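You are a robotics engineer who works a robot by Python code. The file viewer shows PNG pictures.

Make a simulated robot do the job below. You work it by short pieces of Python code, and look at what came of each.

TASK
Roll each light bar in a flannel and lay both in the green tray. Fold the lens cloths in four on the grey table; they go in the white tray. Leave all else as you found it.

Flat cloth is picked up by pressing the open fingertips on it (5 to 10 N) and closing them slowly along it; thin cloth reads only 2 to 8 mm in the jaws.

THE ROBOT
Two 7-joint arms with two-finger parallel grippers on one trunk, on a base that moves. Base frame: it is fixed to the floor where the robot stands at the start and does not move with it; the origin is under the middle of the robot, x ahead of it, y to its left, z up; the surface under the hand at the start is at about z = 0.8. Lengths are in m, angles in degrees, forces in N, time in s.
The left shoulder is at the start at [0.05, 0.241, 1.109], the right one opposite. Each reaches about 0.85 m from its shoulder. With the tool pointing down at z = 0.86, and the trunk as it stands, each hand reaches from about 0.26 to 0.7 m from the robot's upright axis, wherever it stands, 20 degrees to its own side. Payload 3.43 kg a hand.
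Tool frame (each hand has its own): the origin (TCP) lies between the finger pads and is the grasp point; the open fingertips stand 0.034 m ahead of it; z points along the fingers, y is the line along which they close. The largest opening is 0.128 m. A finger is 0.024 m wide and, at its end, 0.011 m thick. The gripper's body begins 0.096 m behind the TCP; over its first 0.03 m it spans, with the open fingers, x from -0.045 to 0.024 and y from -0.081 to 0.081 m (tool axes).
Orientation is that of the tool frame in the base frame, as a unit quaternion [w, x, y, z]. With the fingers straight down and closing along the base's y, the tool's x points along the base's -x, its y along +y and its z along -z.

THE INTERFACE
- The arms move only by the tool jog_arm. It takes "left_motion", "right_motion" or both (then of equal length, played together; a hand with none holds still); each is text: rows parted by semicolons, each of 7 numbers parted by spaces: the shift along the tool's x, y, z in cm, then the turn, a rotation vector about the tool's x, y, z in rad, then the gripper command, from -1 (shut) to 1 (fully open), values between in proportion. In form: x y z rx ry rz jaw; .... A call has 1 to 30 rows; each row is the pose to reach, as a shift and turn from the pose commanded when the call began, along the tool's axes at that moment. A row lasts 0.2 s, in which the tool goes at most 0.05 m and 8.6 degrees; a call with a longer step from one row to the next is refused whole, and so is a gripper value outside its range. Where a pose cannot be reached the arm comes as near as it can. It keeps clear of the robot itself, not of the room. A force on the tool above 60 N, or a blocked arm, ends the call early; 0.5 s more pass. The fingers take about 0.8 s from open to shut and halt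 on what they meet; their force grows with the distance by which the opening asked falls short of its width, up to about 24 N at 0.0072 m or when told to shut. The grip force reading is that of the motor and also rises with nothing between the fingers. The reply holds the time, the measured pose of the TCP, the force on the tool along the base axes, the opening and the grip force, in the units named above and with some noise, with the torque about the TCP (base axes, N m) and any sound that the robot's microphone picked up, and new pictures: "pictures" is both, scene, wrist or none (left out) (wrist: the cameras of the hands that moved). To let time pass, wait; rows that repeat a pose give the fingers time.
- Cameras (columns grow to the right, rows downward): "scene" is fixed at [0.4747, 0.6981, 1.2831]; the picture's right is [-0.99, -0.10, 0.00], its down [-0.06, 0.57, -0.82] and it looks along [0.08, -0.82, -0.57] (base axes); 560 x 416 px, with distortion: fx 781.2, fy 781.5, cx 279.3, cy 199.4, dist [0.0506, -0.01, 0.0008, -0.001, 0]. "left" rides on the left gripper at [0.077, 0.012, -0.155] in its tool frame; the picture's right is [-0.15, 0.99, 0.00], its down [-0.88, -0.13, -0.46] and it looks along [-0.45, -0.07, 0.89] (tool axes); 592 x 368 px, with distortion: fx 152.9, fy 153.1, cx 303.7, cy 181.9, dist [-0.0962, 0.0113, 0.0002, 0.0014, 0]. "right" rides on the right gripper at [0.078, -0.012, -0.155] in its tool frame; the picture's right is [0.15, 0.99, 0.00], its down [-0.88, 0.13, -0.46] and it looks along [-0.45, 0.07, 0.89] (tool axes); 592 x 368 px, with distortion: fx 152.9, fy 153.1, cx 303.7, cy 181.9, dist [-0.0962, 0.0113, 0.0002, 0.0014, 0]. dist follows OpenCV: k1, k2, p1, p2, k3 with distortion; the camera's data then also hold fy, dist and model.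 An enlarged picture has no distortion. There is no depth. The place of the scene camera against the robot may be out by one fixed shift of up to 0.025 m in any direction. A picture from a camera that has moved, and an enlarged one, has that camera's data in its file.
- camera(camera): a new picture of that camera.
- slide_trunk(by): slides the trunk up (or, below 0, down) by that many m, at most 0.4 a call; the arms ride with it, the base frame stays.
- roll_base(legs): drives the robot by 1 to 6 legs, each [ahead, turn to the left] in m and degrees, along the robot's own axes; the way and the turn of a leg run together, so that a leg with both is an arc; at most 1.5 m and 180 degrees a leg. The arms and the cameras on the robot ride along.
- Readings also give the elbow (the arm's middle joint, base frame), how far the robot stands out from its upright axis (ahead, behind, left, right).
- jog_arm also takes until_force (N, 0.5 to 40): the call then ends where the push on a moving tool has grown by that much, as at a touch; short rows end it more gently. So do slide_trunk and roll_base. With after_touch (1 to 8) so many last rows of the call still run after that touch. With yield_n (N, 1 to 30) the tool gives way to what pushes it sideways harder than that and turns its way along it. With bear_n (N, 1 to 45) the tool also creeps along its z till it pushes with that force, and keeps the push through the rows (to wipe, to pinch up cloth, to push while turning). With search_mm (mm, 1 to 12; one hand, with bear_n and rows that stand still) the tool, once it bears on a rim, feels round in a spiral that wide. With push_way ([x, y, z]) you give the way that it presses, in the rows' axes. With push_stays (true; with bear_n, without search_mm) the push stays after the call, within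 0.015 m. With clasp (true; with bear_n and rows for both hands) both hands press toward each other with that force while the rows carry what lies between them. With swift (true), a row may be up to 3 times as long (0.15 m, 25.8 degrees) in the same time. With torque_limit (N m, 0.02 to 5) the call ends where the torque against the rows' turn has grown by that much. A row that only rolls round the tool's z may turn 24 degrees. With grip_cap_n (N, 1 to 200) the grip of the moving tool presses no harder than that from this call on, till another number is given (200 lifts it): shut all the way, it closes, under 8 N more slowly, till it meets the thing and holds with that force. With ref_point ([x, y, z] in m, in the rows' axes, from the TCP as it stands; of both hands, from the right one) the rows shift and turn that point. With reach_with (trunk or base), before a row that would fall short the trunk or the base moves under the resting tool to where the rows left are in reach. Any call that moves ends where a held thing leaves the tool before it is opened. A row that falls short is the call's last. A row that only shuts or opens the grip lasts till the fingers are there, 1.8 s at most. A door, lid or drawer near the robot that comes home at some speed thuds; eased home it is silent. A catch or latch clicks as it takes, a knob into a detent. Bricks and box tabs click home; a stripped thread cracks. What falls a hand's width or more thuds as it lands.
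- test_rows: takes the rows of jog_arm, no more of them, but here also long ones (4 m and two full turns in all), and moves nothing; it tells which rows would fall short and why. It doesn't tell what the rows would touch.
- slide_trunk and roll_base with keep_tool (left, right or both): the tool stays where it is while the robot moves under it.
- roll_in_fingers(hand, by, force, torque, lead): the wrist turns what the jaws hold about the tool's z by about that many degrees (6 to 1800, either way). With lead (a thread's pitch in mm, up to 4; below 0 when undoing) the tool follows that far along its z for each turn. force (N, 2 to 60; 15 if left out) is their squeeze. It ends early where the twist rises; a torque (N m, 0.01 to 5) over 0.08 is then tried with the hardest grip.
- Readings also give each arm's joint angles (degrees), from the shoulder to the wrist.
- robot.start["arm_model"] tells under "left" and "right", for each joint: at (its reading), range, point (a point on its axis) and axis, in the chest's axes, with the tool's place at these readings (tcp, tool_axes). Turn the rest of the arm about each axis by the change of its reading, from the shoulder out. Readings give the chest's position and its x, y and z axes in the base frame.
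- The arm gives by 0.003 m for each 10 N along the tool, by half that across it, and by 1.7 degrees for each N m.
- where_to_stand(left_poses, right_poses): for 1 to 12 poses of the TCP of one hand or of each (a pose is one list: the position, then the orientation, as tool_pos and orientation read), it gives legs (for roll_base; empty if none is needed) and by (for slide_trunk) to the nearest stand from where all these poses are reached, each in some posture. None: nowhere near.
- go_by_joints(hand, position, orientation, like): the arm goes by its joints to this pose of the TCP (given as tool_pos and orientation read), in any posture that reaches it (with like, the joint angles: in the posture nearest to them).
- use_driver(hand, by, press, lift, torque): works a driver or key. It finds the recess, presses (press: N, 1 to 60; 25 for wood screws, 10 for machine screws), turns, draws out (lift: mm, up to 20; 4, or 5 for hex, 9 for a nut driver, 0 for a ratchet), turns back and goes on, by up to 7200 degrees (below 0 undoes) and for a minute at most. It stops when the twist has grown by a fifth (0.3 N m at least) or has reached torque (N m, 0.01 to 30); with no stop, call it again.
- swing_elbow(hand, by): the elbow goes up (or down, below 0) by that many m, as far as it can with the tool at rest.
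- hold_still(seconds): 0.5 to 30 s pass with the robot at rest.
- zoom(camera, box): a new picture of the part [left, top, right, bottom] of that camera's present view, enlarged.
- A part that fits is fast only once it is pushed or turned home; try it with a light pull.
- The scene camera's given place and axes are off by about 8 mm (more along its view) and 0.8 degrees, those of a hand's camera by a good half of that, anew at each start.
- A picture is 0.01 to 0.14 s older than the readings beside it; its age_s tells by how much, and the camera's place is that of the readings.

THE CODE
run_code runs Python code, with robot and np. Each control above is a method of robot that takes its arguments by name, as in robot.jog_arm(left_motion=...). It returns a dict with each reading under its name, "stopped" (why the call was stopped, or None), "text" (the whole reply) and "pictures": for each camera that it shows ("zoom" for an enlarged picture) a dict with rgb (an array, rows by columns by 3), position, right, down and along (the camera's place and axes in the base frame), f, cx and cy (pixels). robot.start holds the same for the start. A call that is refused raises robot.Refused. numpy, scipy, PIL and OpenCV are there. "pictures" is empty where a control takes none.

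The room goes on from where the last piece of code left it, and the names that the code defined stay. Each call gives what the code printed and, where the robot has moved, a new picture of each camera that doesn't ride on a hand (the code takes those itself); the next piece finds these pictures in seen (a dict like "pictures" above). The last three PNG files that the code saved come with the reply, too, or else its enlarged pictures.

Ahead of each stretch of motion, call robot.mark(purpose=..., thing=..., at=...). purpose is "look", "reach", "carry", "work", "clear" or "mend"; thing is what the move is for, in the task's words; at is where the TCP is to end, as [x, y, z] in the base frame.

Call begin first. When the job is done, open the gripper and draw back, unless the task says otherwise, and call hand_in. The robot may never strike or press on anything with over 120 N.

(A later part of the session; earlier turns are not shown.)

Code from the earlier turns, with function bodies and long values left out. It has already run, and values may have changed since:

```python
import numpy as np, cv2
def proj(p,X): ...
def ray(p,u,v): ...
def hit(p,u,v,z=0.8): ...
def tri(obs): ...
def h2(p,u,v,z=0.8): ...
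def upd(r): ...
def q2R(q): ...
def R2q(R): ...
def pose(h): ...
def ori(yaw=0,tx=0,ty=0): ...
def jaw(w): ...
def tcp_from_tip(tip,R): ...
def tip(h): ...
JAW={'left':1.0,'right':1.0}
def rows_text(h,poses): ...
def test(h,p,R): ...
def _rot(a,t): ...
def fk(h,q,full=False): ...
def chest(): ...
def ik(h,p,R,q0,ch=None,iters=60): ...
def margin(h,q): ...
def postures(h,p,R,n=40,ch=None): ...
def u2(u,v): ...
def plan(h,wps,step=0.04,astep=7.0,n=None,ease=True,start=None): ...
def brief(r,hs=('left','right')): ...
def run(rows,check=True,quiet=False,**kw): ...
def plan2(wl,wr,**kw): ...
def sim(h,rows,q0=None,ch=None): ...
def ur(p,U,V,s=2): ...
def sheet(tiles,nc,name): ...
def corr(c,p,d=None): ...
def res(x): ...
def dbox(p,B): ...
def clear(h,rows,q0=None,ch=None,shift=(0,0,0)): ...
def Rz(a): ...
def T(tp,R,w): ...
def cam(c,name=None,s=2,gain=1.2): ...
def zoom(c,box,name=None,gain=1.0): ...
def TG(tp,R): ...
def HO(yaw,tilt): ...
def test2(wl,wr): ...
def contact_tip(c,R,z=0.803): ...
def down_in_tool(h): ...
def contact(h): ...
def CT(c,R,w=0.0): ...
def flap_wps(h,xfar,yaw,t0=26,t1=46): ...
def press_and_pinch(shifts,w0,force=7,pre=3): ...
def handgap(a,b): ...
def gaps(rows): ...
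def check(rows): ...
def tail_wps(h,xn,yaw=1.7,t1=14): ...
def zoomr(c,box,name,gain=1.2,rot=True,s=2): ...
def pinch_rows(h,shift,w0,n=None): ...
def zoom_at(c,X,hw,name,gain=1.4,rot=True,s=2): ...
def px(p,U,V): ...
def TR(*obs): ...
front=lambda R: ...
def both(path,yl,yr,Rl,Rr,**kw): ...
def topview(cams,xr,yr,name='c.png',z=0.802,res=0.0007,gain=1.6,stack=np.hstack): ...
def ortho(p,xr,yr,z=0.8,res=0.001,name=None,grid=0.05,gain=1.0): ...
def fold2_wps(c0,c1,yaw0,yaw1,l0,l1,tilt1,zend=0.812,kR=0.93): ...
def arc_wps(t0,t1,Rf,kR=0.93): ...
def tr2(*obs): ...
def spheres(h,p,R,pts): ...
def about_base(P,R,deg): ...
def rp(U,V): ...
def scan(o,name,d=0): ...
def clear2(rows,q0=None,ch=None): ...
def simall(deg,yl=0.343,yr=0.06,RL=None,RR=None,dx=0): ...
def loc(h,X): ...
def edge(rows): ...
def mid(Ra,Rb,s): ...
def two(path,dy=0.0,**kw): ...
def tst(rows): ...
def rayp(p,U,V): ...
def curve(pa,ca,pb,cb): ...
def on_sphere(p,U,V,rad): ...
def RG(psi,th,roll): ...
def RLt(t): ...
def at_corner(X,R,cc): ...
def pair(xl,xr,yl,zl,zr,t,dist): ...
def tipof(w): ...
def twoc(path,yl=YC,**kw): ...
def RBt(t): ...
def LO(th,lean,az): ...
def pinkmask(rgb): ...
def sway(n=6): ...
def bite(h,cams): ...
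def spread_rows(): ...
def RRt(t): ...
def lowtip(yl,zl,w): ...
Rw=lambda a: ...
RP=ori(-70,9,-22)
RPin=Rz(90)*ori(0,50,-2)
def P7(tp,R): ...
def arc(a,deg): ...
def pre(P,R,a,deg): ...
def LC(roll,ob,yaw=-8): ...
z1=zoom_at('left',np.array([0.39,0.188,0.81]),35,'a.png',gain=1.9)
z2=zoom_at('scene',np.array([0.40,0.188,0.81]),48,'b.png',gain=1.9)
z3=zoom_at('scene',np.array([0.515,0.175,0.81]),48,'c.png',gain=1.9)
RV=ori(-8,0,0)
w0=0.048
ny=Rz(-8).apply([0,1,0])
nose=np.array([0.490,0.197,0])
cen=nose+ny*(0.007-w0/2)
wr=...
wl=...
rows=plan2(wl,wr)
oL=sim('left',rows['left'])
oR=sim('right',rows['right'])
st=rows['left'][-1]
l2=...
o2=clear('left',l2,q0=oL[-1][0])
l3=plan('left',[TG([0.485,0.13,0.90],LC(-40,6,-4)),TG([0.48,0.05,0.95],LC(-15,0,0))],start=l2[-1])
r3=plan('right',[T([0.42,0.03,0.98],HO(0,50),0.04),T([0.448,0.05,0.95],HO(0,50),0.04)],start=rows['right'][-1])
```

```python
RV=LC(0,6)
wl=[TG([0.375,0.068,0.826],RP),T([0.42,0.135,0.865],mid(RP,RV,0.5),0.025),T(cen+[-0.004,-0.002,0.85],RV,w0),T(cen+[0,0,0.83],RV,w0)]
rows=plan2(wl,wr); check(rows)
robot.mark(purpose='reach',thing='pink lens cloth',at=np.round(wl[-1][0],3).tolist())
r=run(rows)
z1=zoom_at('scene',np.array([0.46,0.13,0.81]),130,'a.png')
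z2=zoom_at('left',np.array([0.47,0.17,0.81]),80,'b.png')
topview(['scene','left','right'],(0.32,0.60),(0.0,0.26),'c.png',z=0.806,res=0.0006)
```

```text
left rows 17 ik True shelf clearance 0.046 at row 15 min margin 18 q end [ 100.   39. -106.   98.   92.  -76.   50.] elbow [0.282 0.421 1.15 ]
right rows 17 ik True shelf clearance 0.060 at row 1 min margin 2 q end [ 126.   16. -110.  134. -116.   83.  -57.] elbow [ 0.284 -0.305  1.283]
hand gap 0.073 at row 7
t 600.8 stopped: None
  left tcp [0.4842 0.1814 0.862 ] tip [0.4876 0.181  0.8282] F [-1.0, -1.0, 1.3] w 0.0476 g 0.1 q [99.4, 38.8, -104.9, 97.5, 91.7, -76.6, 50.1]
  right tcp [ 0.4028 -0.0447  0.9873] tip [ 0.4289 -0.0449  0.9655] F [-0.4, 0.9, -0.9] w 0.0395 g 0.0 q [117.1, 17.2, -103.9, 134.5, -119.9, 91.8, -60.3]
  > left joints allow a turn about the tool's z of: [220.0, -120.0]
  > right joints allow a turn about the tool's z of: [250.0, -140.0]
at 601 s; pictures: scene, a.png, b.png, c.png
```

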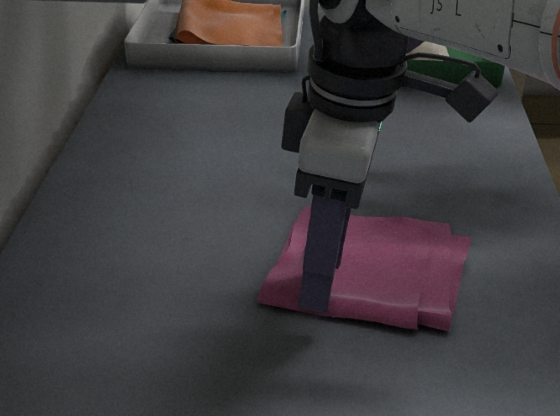

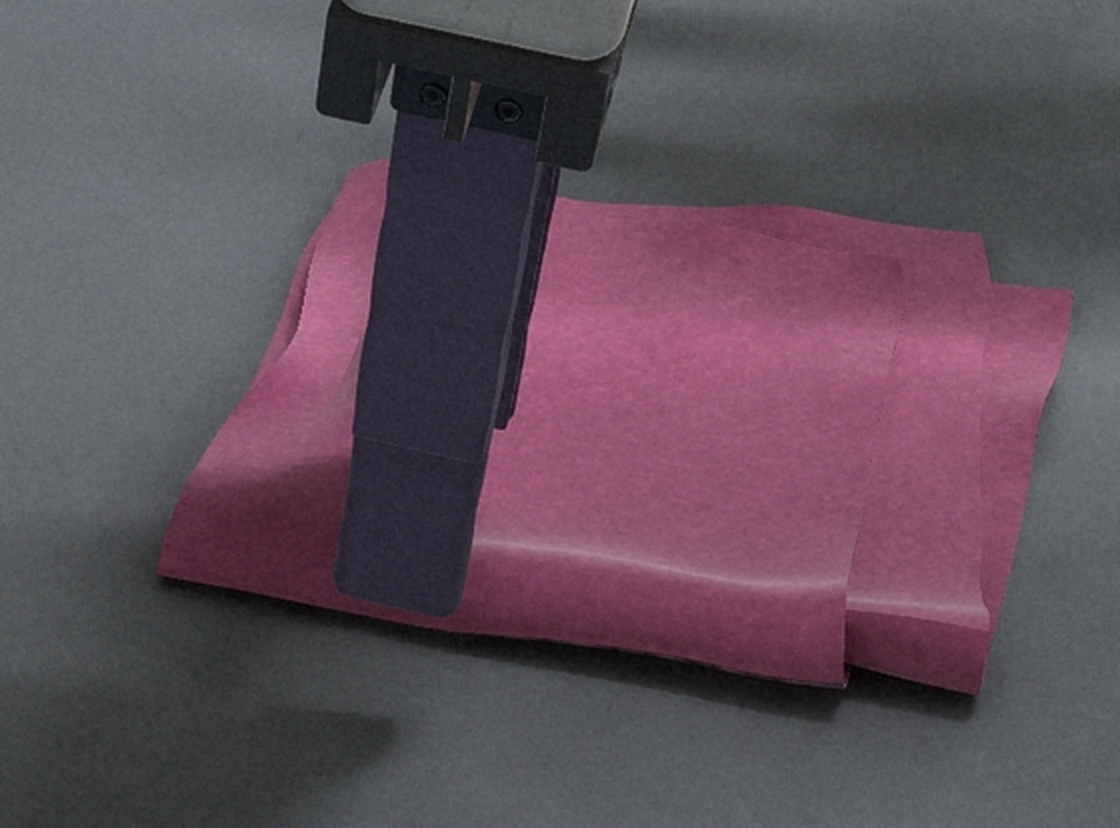

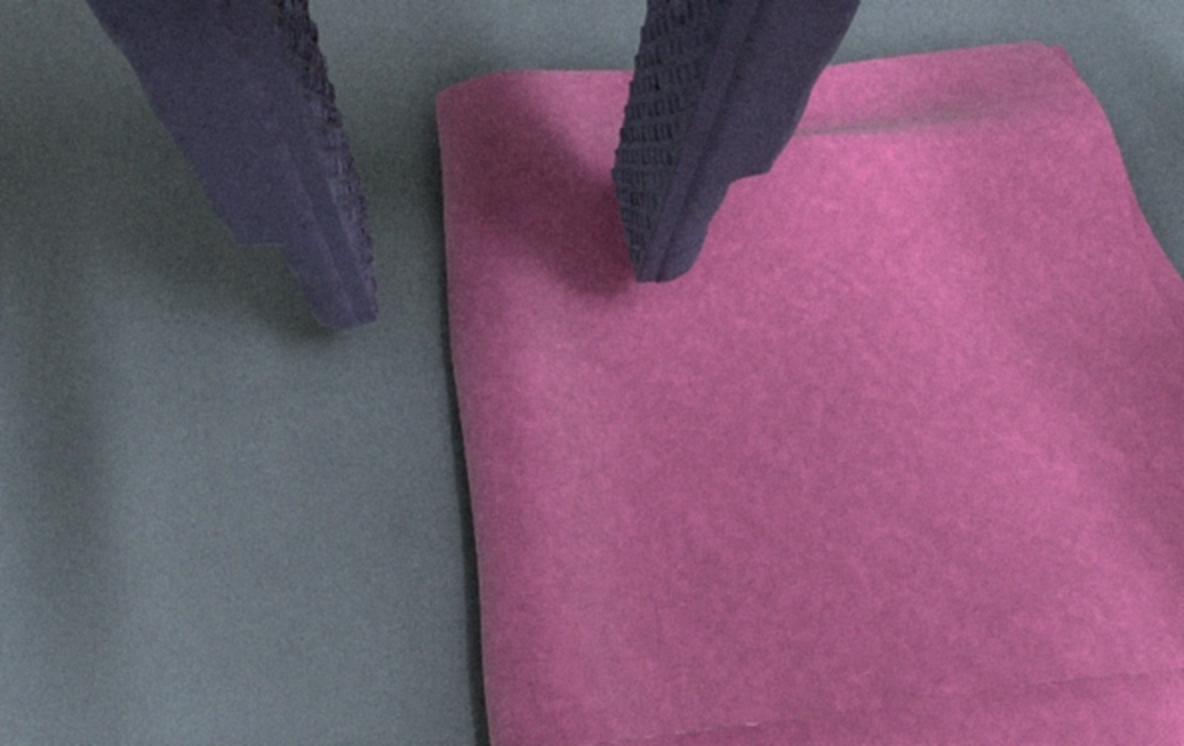

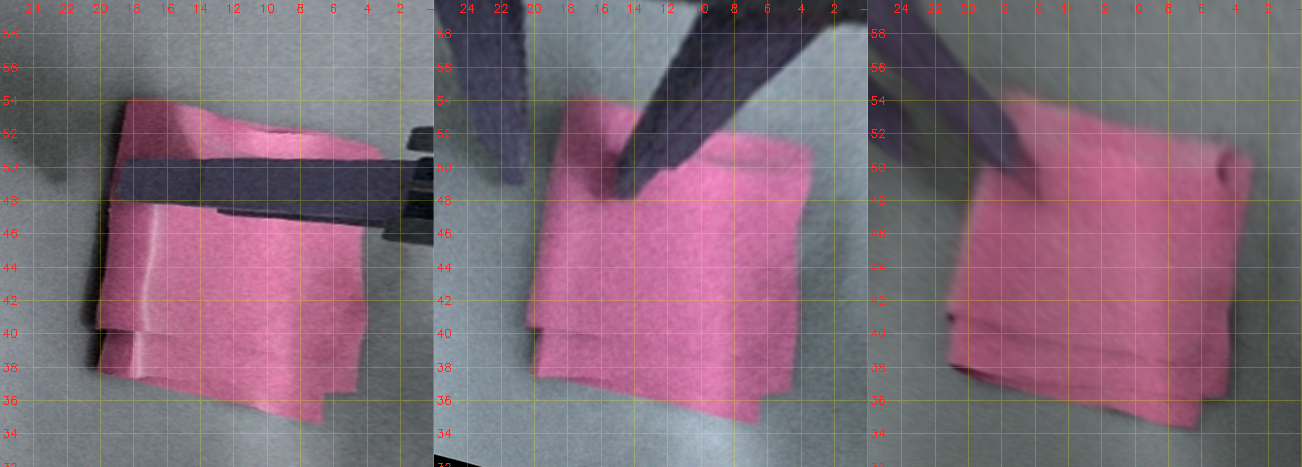

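```python
c0=cen+ny*(-0.002)
robot.mark(purpose='reach',thing='pink lens cloth',at=np.round(tcp_from_tip(c0+ny*(-0.0175)+[0,0,0.805],RV),3).tolist())
r=run({'left':plan('left',[T(c0+[0,0,0.8075],RV,w0)],step=0.012)},quiet=True)
p,R=pose('left')
ws=[0.0425,0.037,0.0315,0.026,0.021,0.017]
rws=[(p,R,jaw(w0))]*2+[(p-ny*(w0-w)/2,R,jaw(w)) for w in ws]+[(p-ny*0.0175,R,-1.0)]*4
r=run({'left':rws},bear_n=6,push_way=down_in_tool('left'))
Xt=tip('left')
z1=zoom_at('scene',Xt+[-0.02,0,0.01],80,'a.png',gain=1.7)
z2=zoom_at('left',Xt+[-0.02,0,0.01],50,'b.png',gain=1.7)
z3=zoom_at('right',Xt+[-0.04,0,0.01],42,'c.png',gain=1.7)
```

```text
t 604.4 stopped: None
  left tcp [0.4822 0.1613 0.8369] tip [0.486  0.1608 0.8031] F [0.9, 1.0, 6.0] w 0.0034 g 24.5 q [97.5, 35.8, -106.7, 97.5, 89.2, -73.2, 53.5]
  > left joints allow a turn about the tool's z of: [220.0, -120.0]
at 604 s; pictures: scene, a.png, b.png, c.png
```

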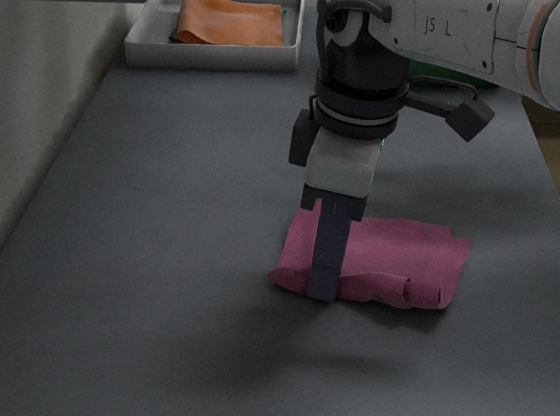

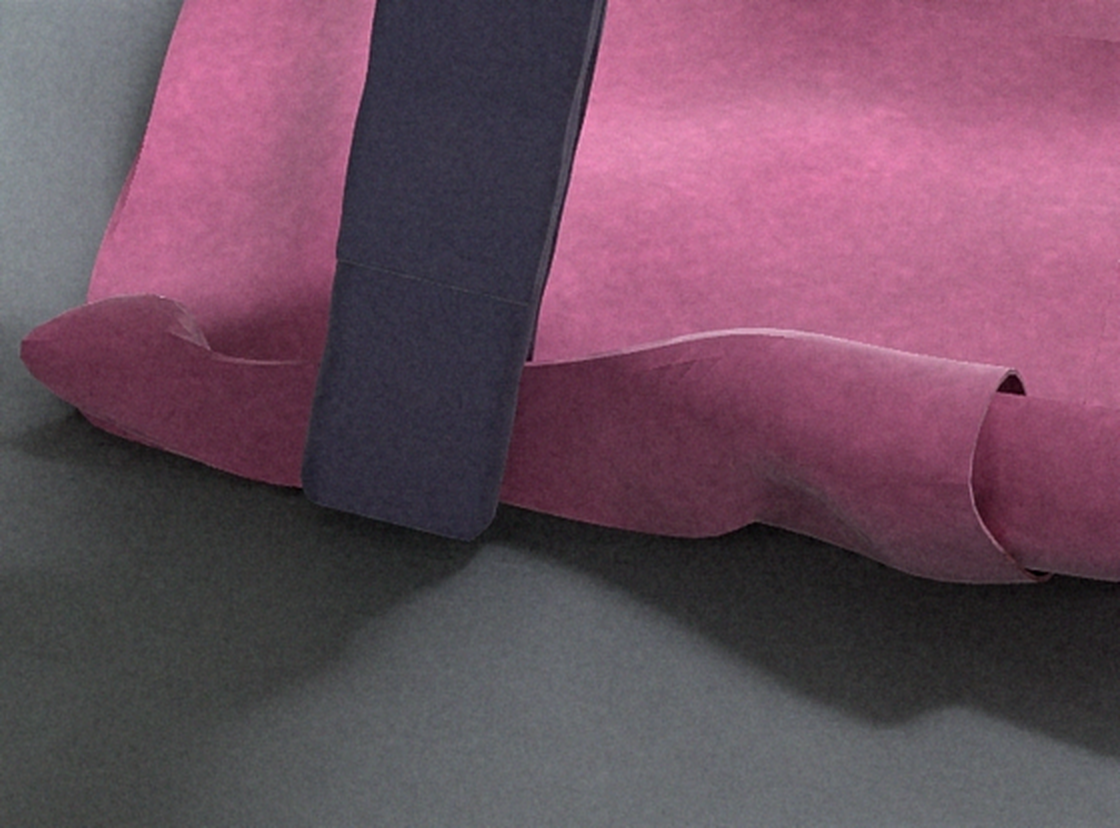

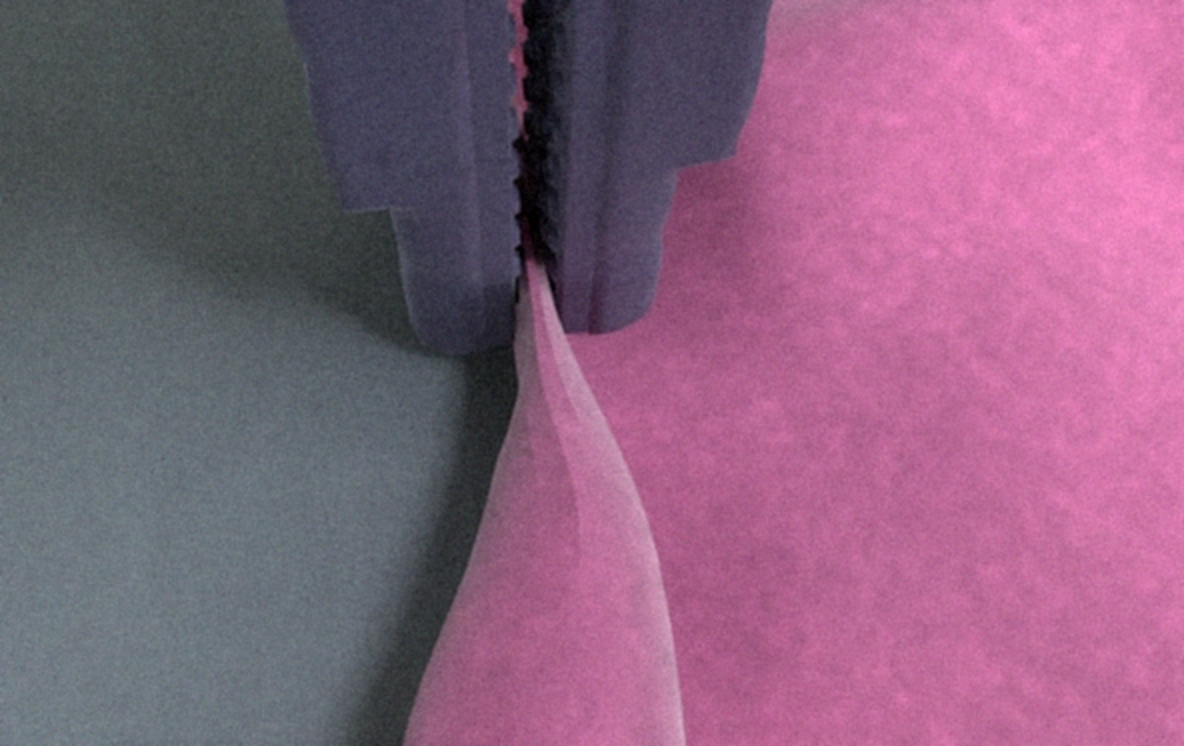

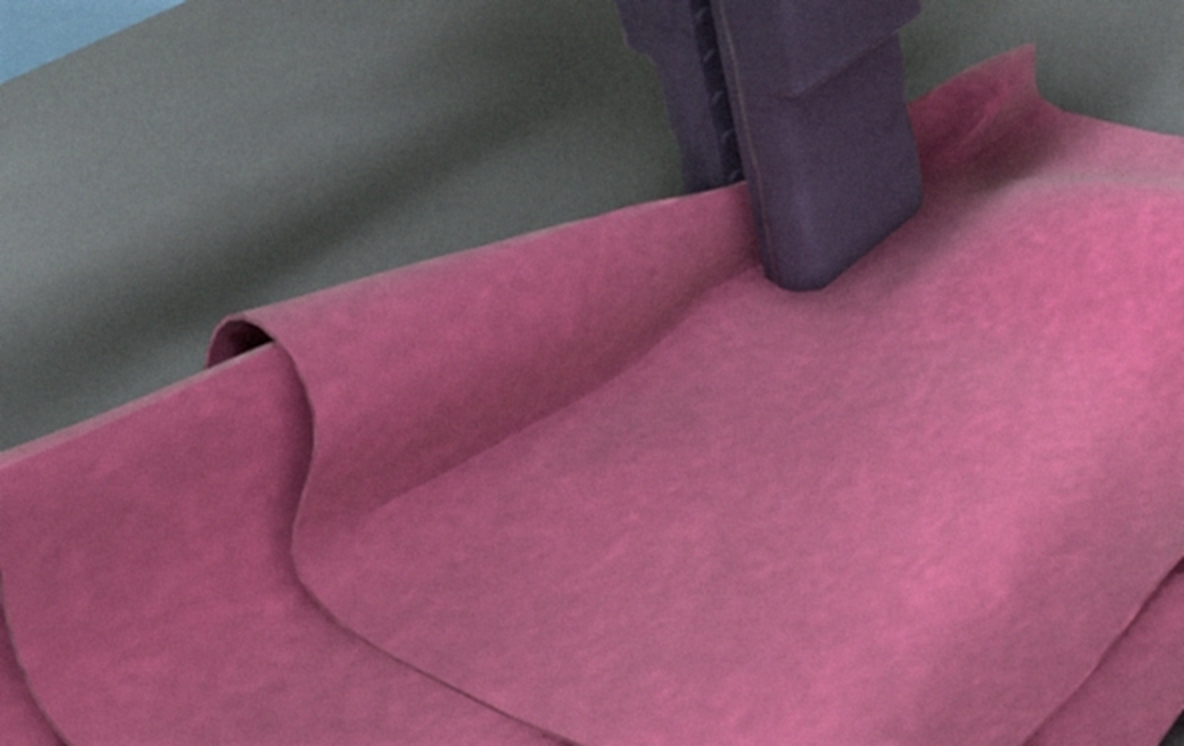

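```python
topview(['scene','left','right'],(0.32,0.60),(0.0,0.26),'c.png',z=0.806,res=0.0006)
z1=zoom_at('scene',np.array([0.44,0.11,0.81]),130,'a.png',gain=1.7)
z3=zoom_at('right',np.array([0.43,0.10,0.81]),90,'b.png',gain=1.7)
```

```text
at 604 s; pictures: c.png, a.png, b.png
```

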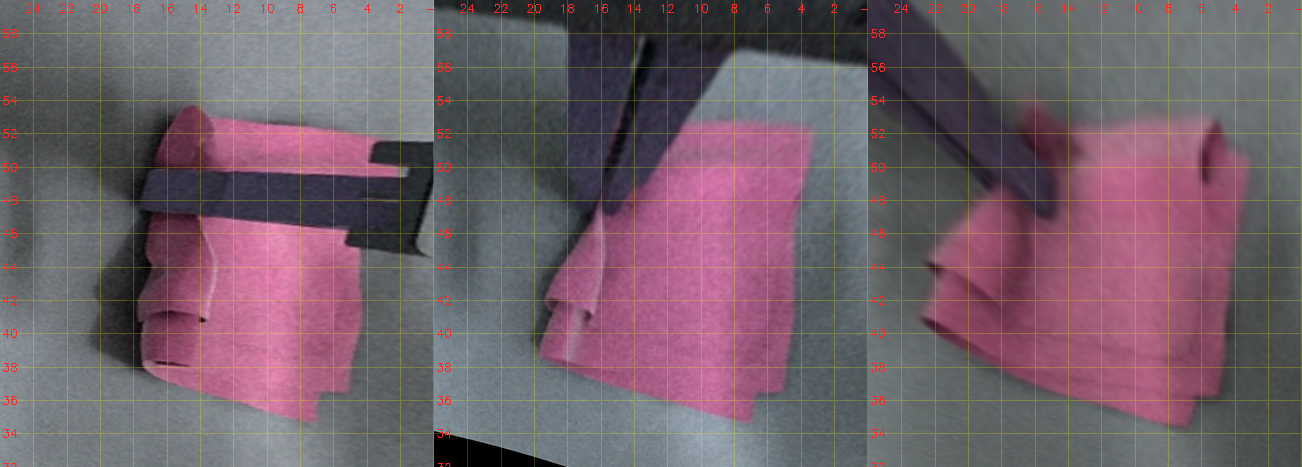

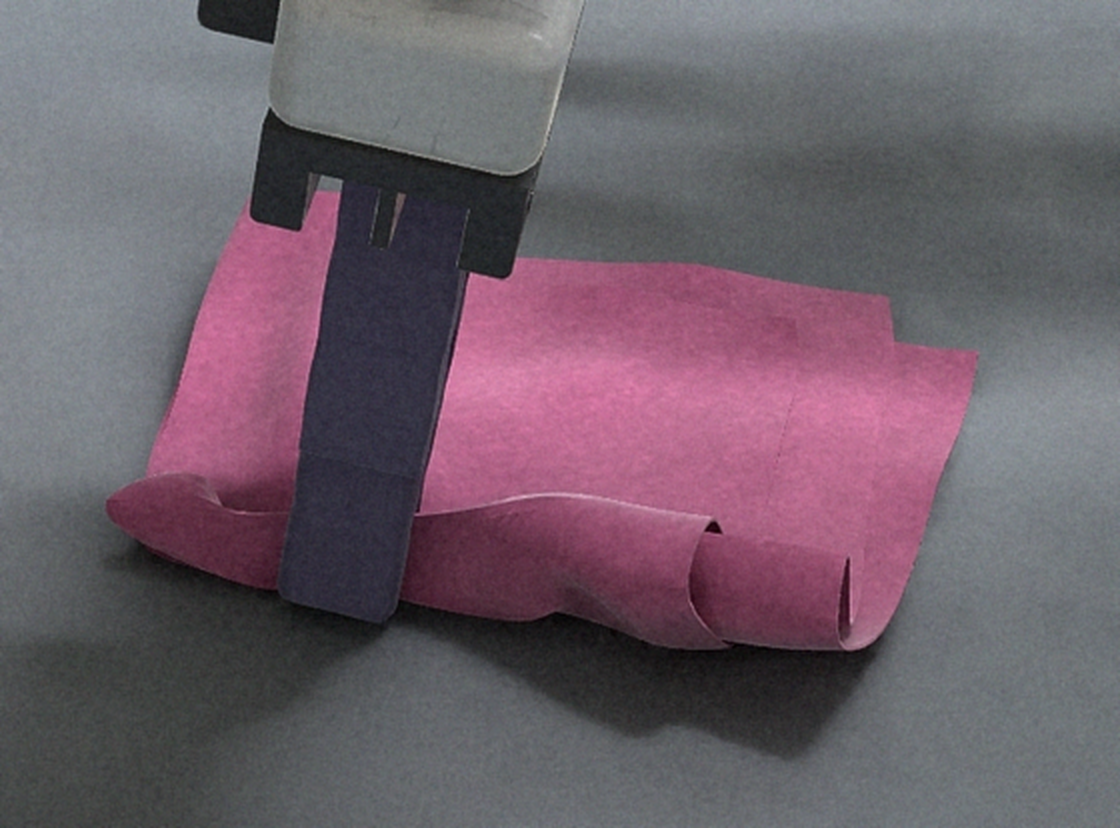

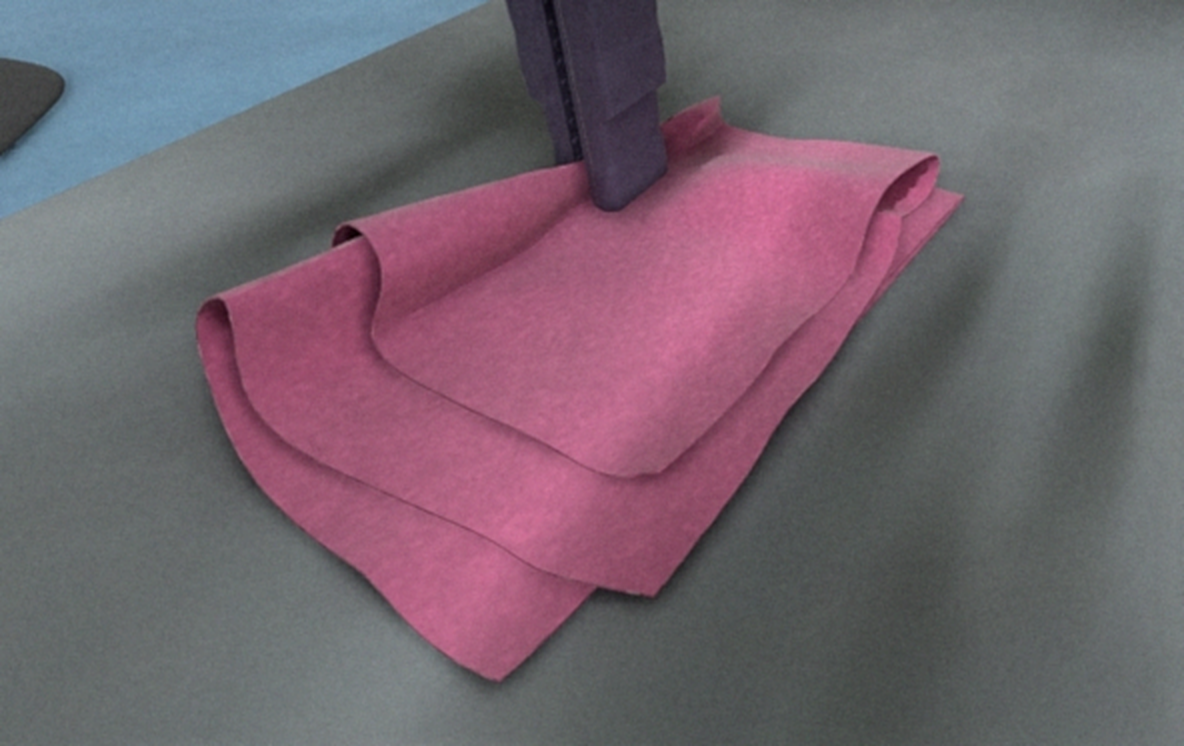

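```python
RU=LC(-6,6,0)
robot.mark(purpose='carry',thing='pink lens cloth',at=np.round(tcp_from_tip([0.48,0.05,0.95],RU),3).tolist())
rows={'left':plan('left',[TG([0.486,0.160,0.818],RV),TG([0.485,0.148,0.852],mid(RV,RU,0.2)),TG([0.484,0.132,0.878],mid(RV,RU,0.4))],step=0.018)}
check(rows); r=run(rows)
z1=zoom_at('scene',np.array([0.44,0.12,0.85]),130,'a.png',gain=1.7)
z3=zoom_at('right',np.array([0.43,0.11,0.85]),90,'b.png',gain=1.7)
z2=zoom_at('left',tip('left')+[-0.04,0,0.0],90,'c.png',gain=1.7)
```

```text
left rows 7 ik True shelf clearance 0.046 at row 3 min margin 35 q end [ 104.   34. -102.   96.   97.  -80.   57.] elbow [0.294 0.398 1.169]
hand gap 0.088 at row 6
t 606.3 stopped: None
  left tcp [0.4804 0.1333 0.9094] tip [0.4837 0.1316 0.8756] F [0.6, 0.9, 0.0] w 0.0034 g 23.8 q [103.7, 33.4, -101.9, 96.2, 97.4, -79.4, 56.8]
  > left joints allow a turn about the tool's z of: [220.0, -130.0]
at 607 s; pictures: scene, a.png, b.png, c.png
```

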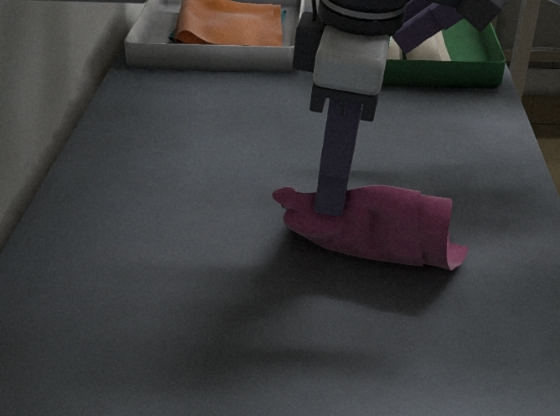

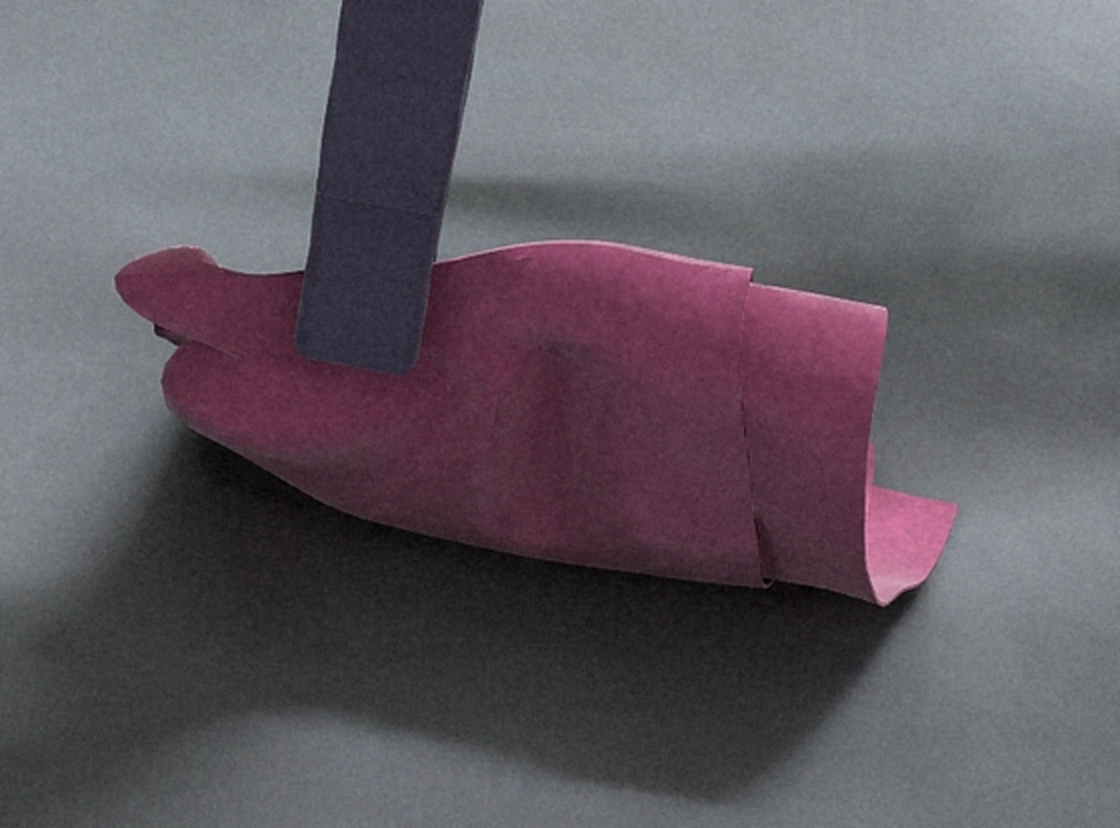

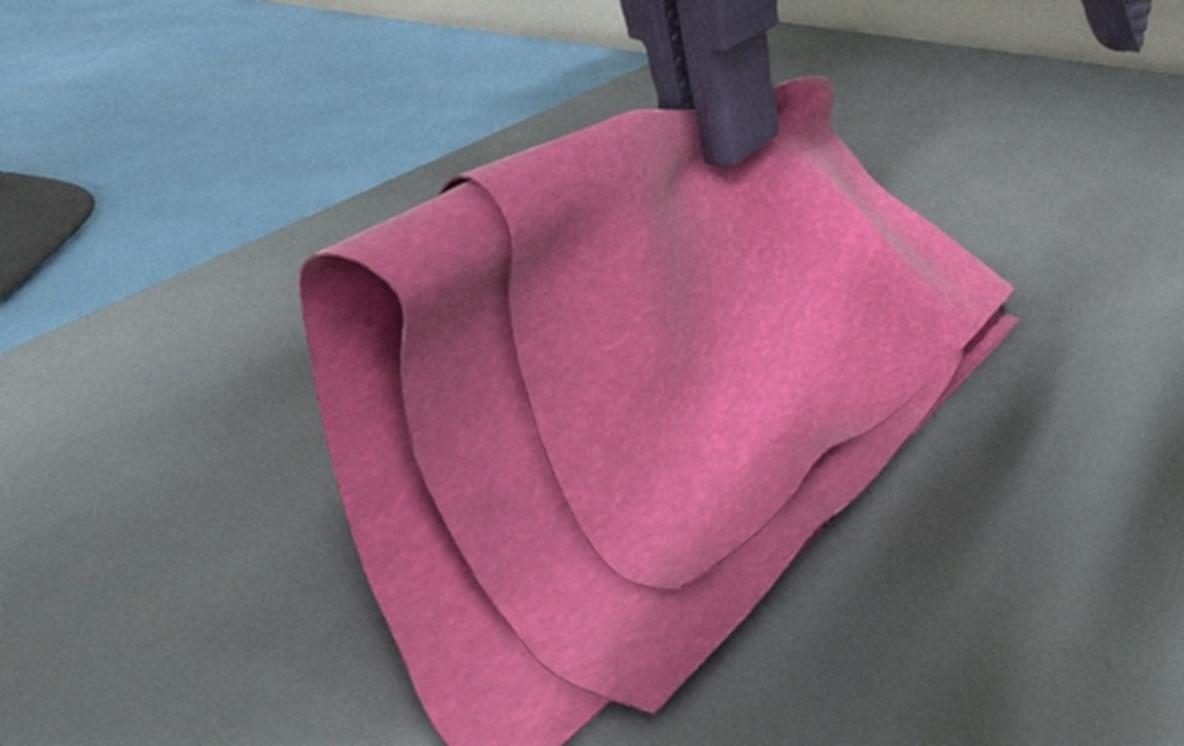

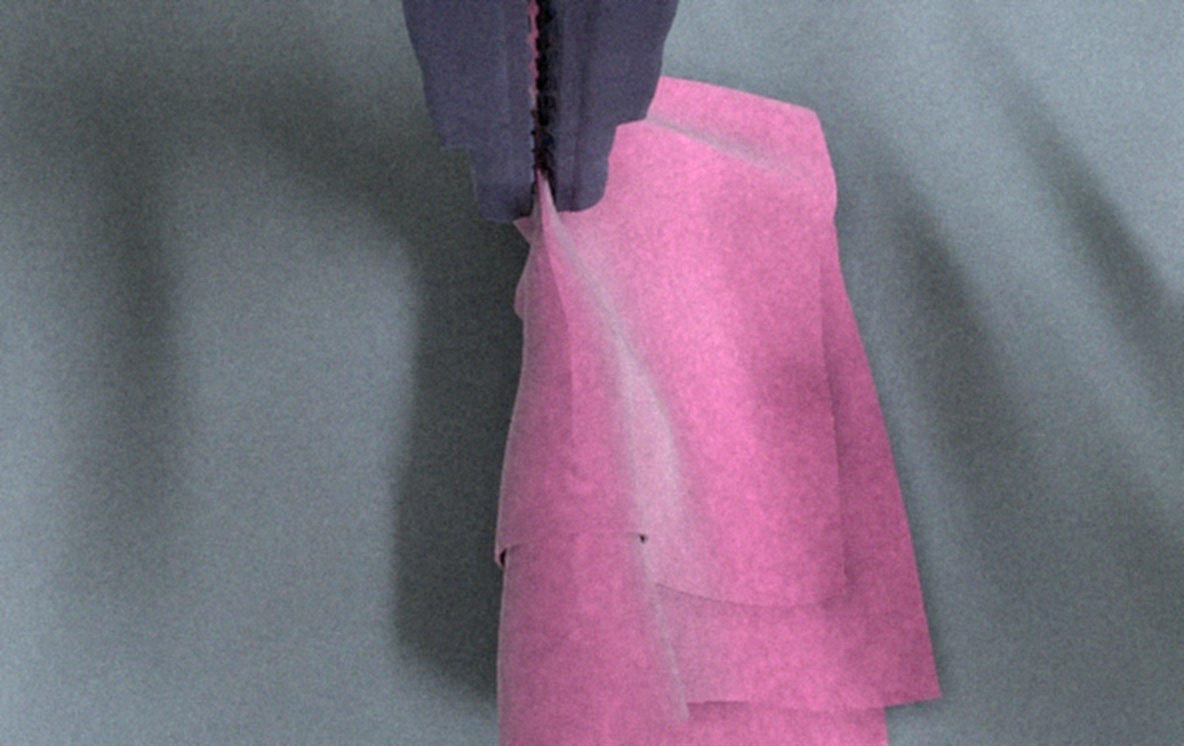

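```python
for tp in ([0.415,0.06,1.008],[0.405,0.06,1.0],[0.41,0.03,1.0],[0.42,0.06,0.99],[0.43,0.06,0.975]):
    print(tp,[round(handgap(TG([0.48,0.065,0.945],LC(ro,ob,0)),T(tp,HO(0,50),0.045)),3) for ro,ob in ((-6,6),(-6,0),(-20,6),(-20,0),(-30,0))])
for ro,ob in ((-6,6),(-20,0),(-30,0)):
    rows={'left':plan('left',[TG([0.482,0.105,0.912],mid(pose('left')[1],LC(ro,ob,0),0.5)),TG([0.48,0.065,0.945],LC(ro,ob,0))],step=0.02)}
    check(rows)
```

```text
[0.415, 0.06, 1.008] [np.float64(0.019), np.float64(0.036), np.float64(0.017), np.float64(0.037), np.float64(0.046)]
[0.405, 0.06, 1.0] [np.float64(0.027), np.float64(0.046), np.float64(0.03), np.float64(0.046), np.float64(0.054)]
[0.41, 0.03, 1.0] [np.float64(0.023), np.float64(0.042), np.float64(0.034), np.float64(0.049), np.float64(0.053)]
[0.42, 0.06, 0.99] [np.float64(0.014), np.float64(0.035), np.float64(0.014), np.float64(0.033), np.float64(0.04)]
[0.43, 0.06, 0.975] [np.float64(0.021), np.float64(0.032), np.float64(0.016), np.float64(0.03), np.float64(0.031)]
left rows 7 ik True shelf clearance 0.040 at row 4 min margin 32 q end [109.  25. -97.  91. 104. -83.  65.] elbow [0.307 0.356 1.2  ]
hand gap 0.064 at row 6
left rows 7 ik True shelf clearance 0.023 at row 6 min margin 35 q end [103.  33. -93.  89. 112. -78.  55.] elbow [0.296 0.394 1.17 ]
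hand gap 0.074 at row 6
left rows 6 ik True shelf clearance 0.023 at row 5 min margin 36 q end [ 99.  39. -90.  91. 116. -72.  50.] elbow [0.281 0.423 1.148]
hand gap 0.075 at row 5
at 607 s; pictures: none, as the robot has not moved
```

```python
RU=LC(-15,0,0)
wl=[TG([0.479,0.105,0.912],mid(pose('left')[1],RU,0.5)),TG([0.474,0.065,0.945],RU)]
wr=[T([0.41,0.03,1.005],HO(0,50),0.05)]
rows=plan2(wl,wr,step=0.02); check(rows)
robot.mark(purpose='carry',thing='pink lens cloth',at=np.round(wl[-1][0],3).tolist())
r=run(rows)
z1=zoom_at('scene',np.array([0.44,0.06,0.89]),130,'a.png',gain=1.7)
z3=zoom_at('right',np.array([0.42,0.06,0.90]),110,'b.png',gain=1.7)
z2=zoom_at('left',tip('left')+[-0.04,0,0.0],90,'c.png',gain=1.7)
```

```text
left rows 7 ik True shelf clearance 0.029 at row 6 min margin 34 q end [105.  30. -94.  89. 111. -81.  58.] elbow [0.301 0.38  1.18 ]
right rows 7 ik True shelf clearance 0.194 at row 0 min margin 10 q end [ 120.    4.  -95.  123. -110.   96.  -61.] elbow [ 0.304 -0.24   1.263]
hand gap 0.037 at row 6
t 608.4 stopped: None
  left tcp [0.4742 0.0742 0.9777] tip [0.474  0.0652 0.9449] F [1.3, -0.1, -0.4] w 0.0034 g 24.3 q [104.1, 30.0, -92.5, 88.5, 110.3, -82.0, 58.3]
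  right tcp [0.3841 0.0305 1.0267] tip [0.4102 0.0304 1.0049] F [-0.2, -3.0, -2.4] w 0.0494 g 0.0 q [120.0, 3.6, -95.0, 122.8, -110.1, 95.9, -60.4]
  > left joints allow a turn about the tool's z of: [230.0, -140.0]
  > right joints allow a turn about the tool's z of: [240.0, -110.0]
at 610 s; pictures: scene, a.png, b.png, c.png
```

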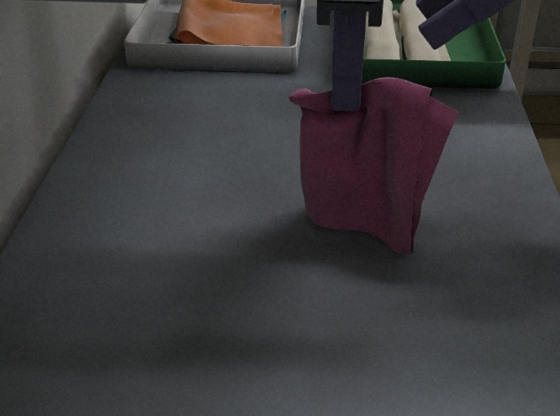

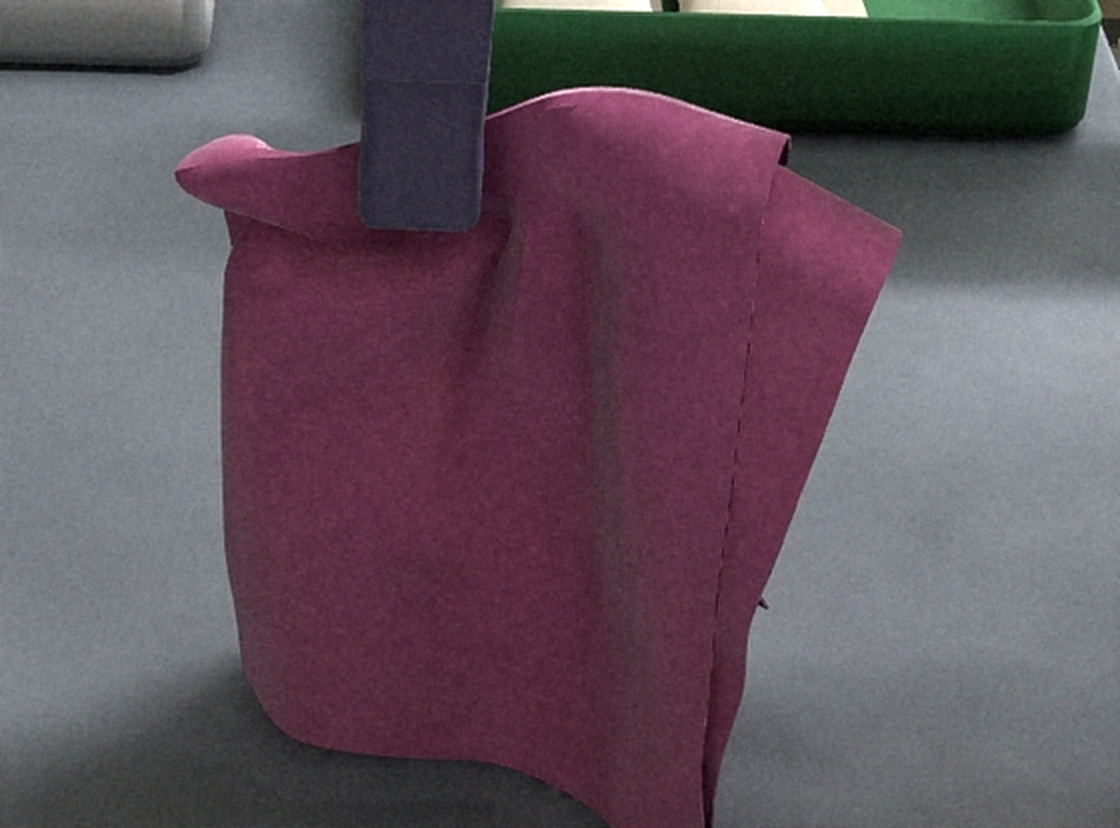

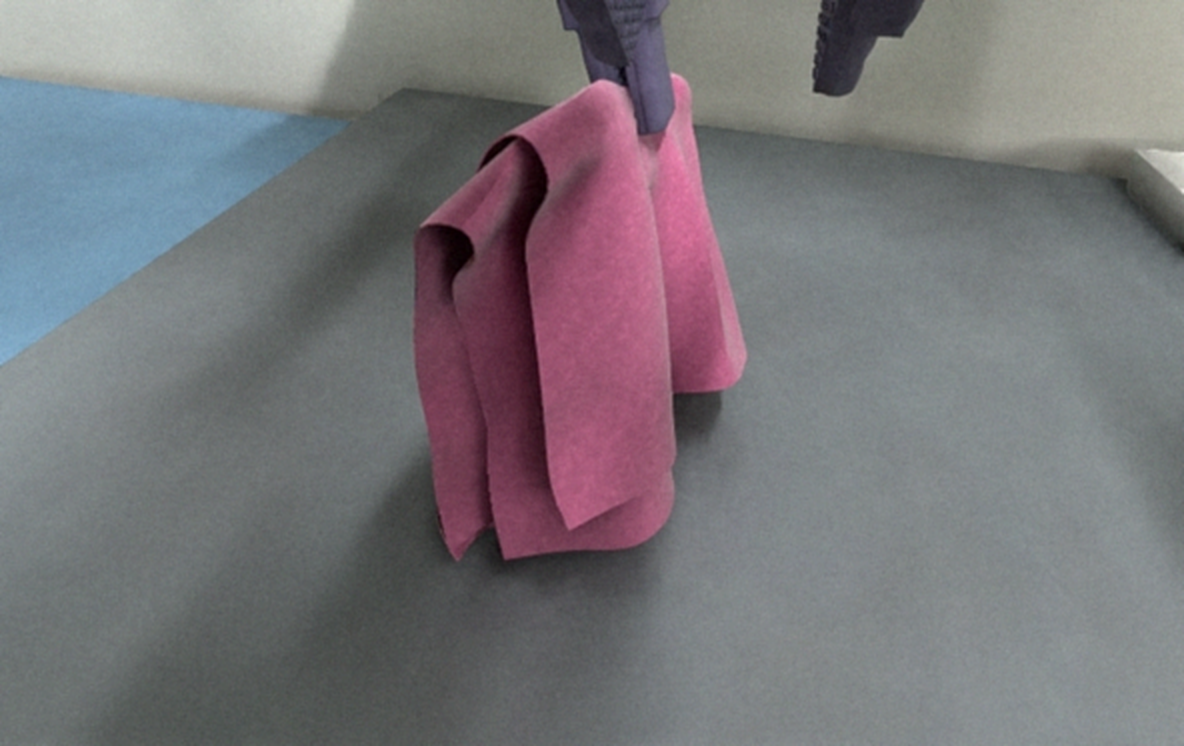

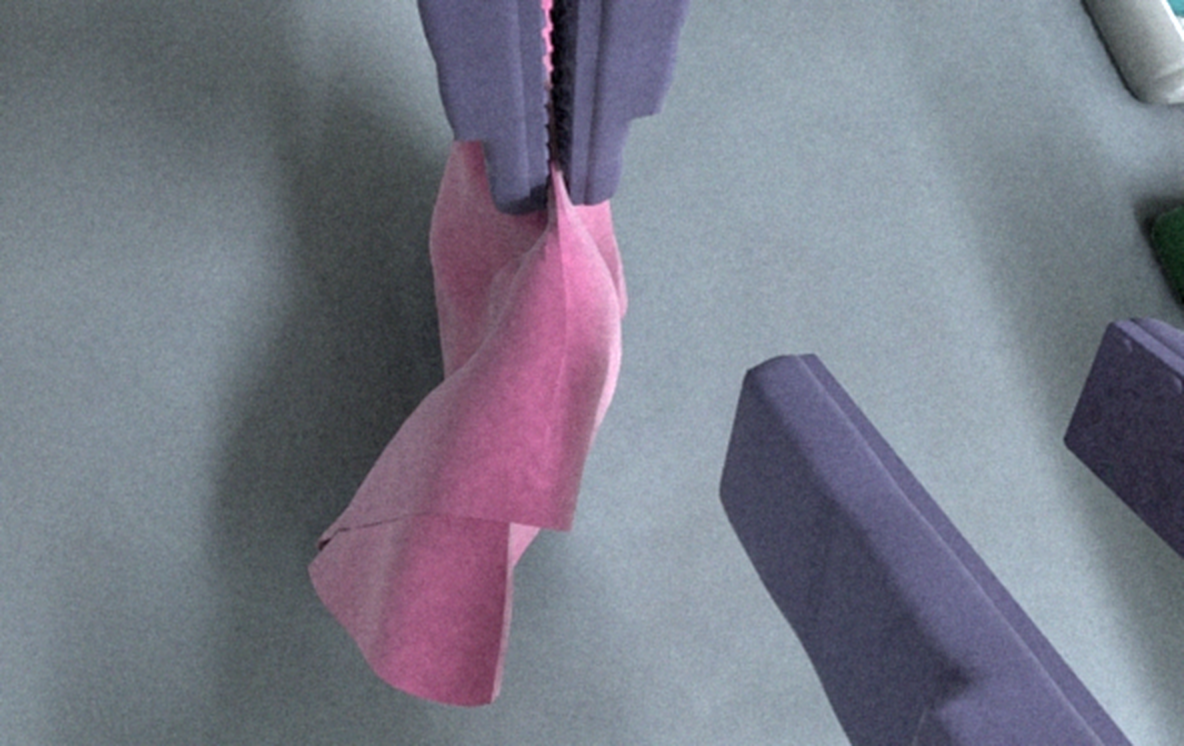

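```python
print('outer ridge scene/left')
c1=curve(z1,[(495,115),(540,97),(600,88),(660,97),(720,115),(785,133)],z2,[(557,175),(562,220),(567,270),(562,380),(548,480),(540,525)])
print('outer near end',TR((z1,788,135),(z3,515,136)),'inner near end',TR((z1,901,232),(z3,440,225)))
print('inner at outer end',TR((z1,780,165),(z3,515,142)))
print('outer near edge L1'); curve(z1,[(783,140),(772,185),(760,240),(748,340)],z2,[(540,525),(430,513),(350,526),(318,548)])
print('outer near edge L4'); curve(z3,[(535,145),(546,180),(535,215),(526,245),(533,330)],z2,[(540,525),(571,530),(572,526)])
print('closed corner',hit(z1,*px(z1,176,178),0.958))
for nm,(U,V) in dict(L2=(458,560),L3=(504,559),L4=(570,529)).items(): print(nm,hit(z3,*px(z3,U,V),0.805).round(3))
```

```text
outer ridge scene/left
   [0.4593 0.0717 0.9666] 0.0
   [0.4506 0.0738 0.972 ] 0.1
   [0.439  0.0758 0.9755] 0.3
   [0.4271 0.0782 0.9752] 0.1
   [0.415  0.0809 0.9732] 0.3
   [0.4024 0.0847 0.9718] 0.1
outer near end (array([0.4011, 0.0884, 0.9713]), np.float64(4.3)) inner near end (array([0.3775, 0.0978, 0.9559]), np.float64(4.8))
inner at outer end (array([0.4029, 0.09  , 0.9669]), np.float64(1.0))
outer near edge L1
   [0.4035 0.0927 0.9741] 0.0
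   [0.405  0.0968 0.9664] 0.0
   [0.4063 0.0987 0.9552] 0.0
   [0.4045 0.081  0.9226] 0.0
outer near edge L4
   [0.4019 0.0838 0.9671] 0.2
   [0.4017 0.08   0.9565] 0.0
   [0.4011 0.0802 0.9461] 5.0
   [0.4001 0.08   0.9376] 9.3
   [0.3995 0.0745 0.9107] 11.4
closed corner [0.5226 0.0893 0.958 ]
L2 [0.404 0.105 0.805]
L3 [0.408 0.089 0.805]
L4 [0.422 0.07  0.805]
at 610 s; pictures: none, as the robot has not moved
```

```python
RB=HO(-5,50)
wr=[T([0.411,0.066,1.004],mid(HO(0,50),RB,0.6),0.058),T([0.42,0.079,0.985],RB,0.06),T([0.4415,0.075,0.952],RB,0.06)]
rows={'right':plan('right',wr,step=0.02)}
check(rows); tst(rows)
print(handgap((*pose('left'),JAW['left']),TG([0.4415,0.069,0.952],RB)))
robot.mark(purpose='reach',thing='pink lens cloth',at=np.round(wr[-1][0],3).tolist())
r=run(rows)
zs=bite('right',[('scene',70,1.8,'a.png'),('right',70,1.7,'b.png'),('left',80,1.7,'c.png')])
```

```text
right rows 7 ik True shelf clearance 0.177 at row 6 min margin 15 q end [ 115.   -8. -103.  108. -115.   93.  -58.] elbow [ 0.313 -0.178  1.231]
hand gap 0.021 at row 6
every row is in reach
0.012730866668269811
t 611.5 stopped: None
  right tcp [0.4154 0.0769 0.9731] tip [0.4413 0.0747 0.9512] F [-1.9, 0.3, 1.5] w 0.0586 g 0.0 q [114.6, -7.7, -102.9, 108.6, -114.8, 93.1, -57.6]
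  > right joints allow a turn about the tool's z of: [240.0, -120.0]
at 612 s; pictures: scene, a.png, b.png, c.png
```

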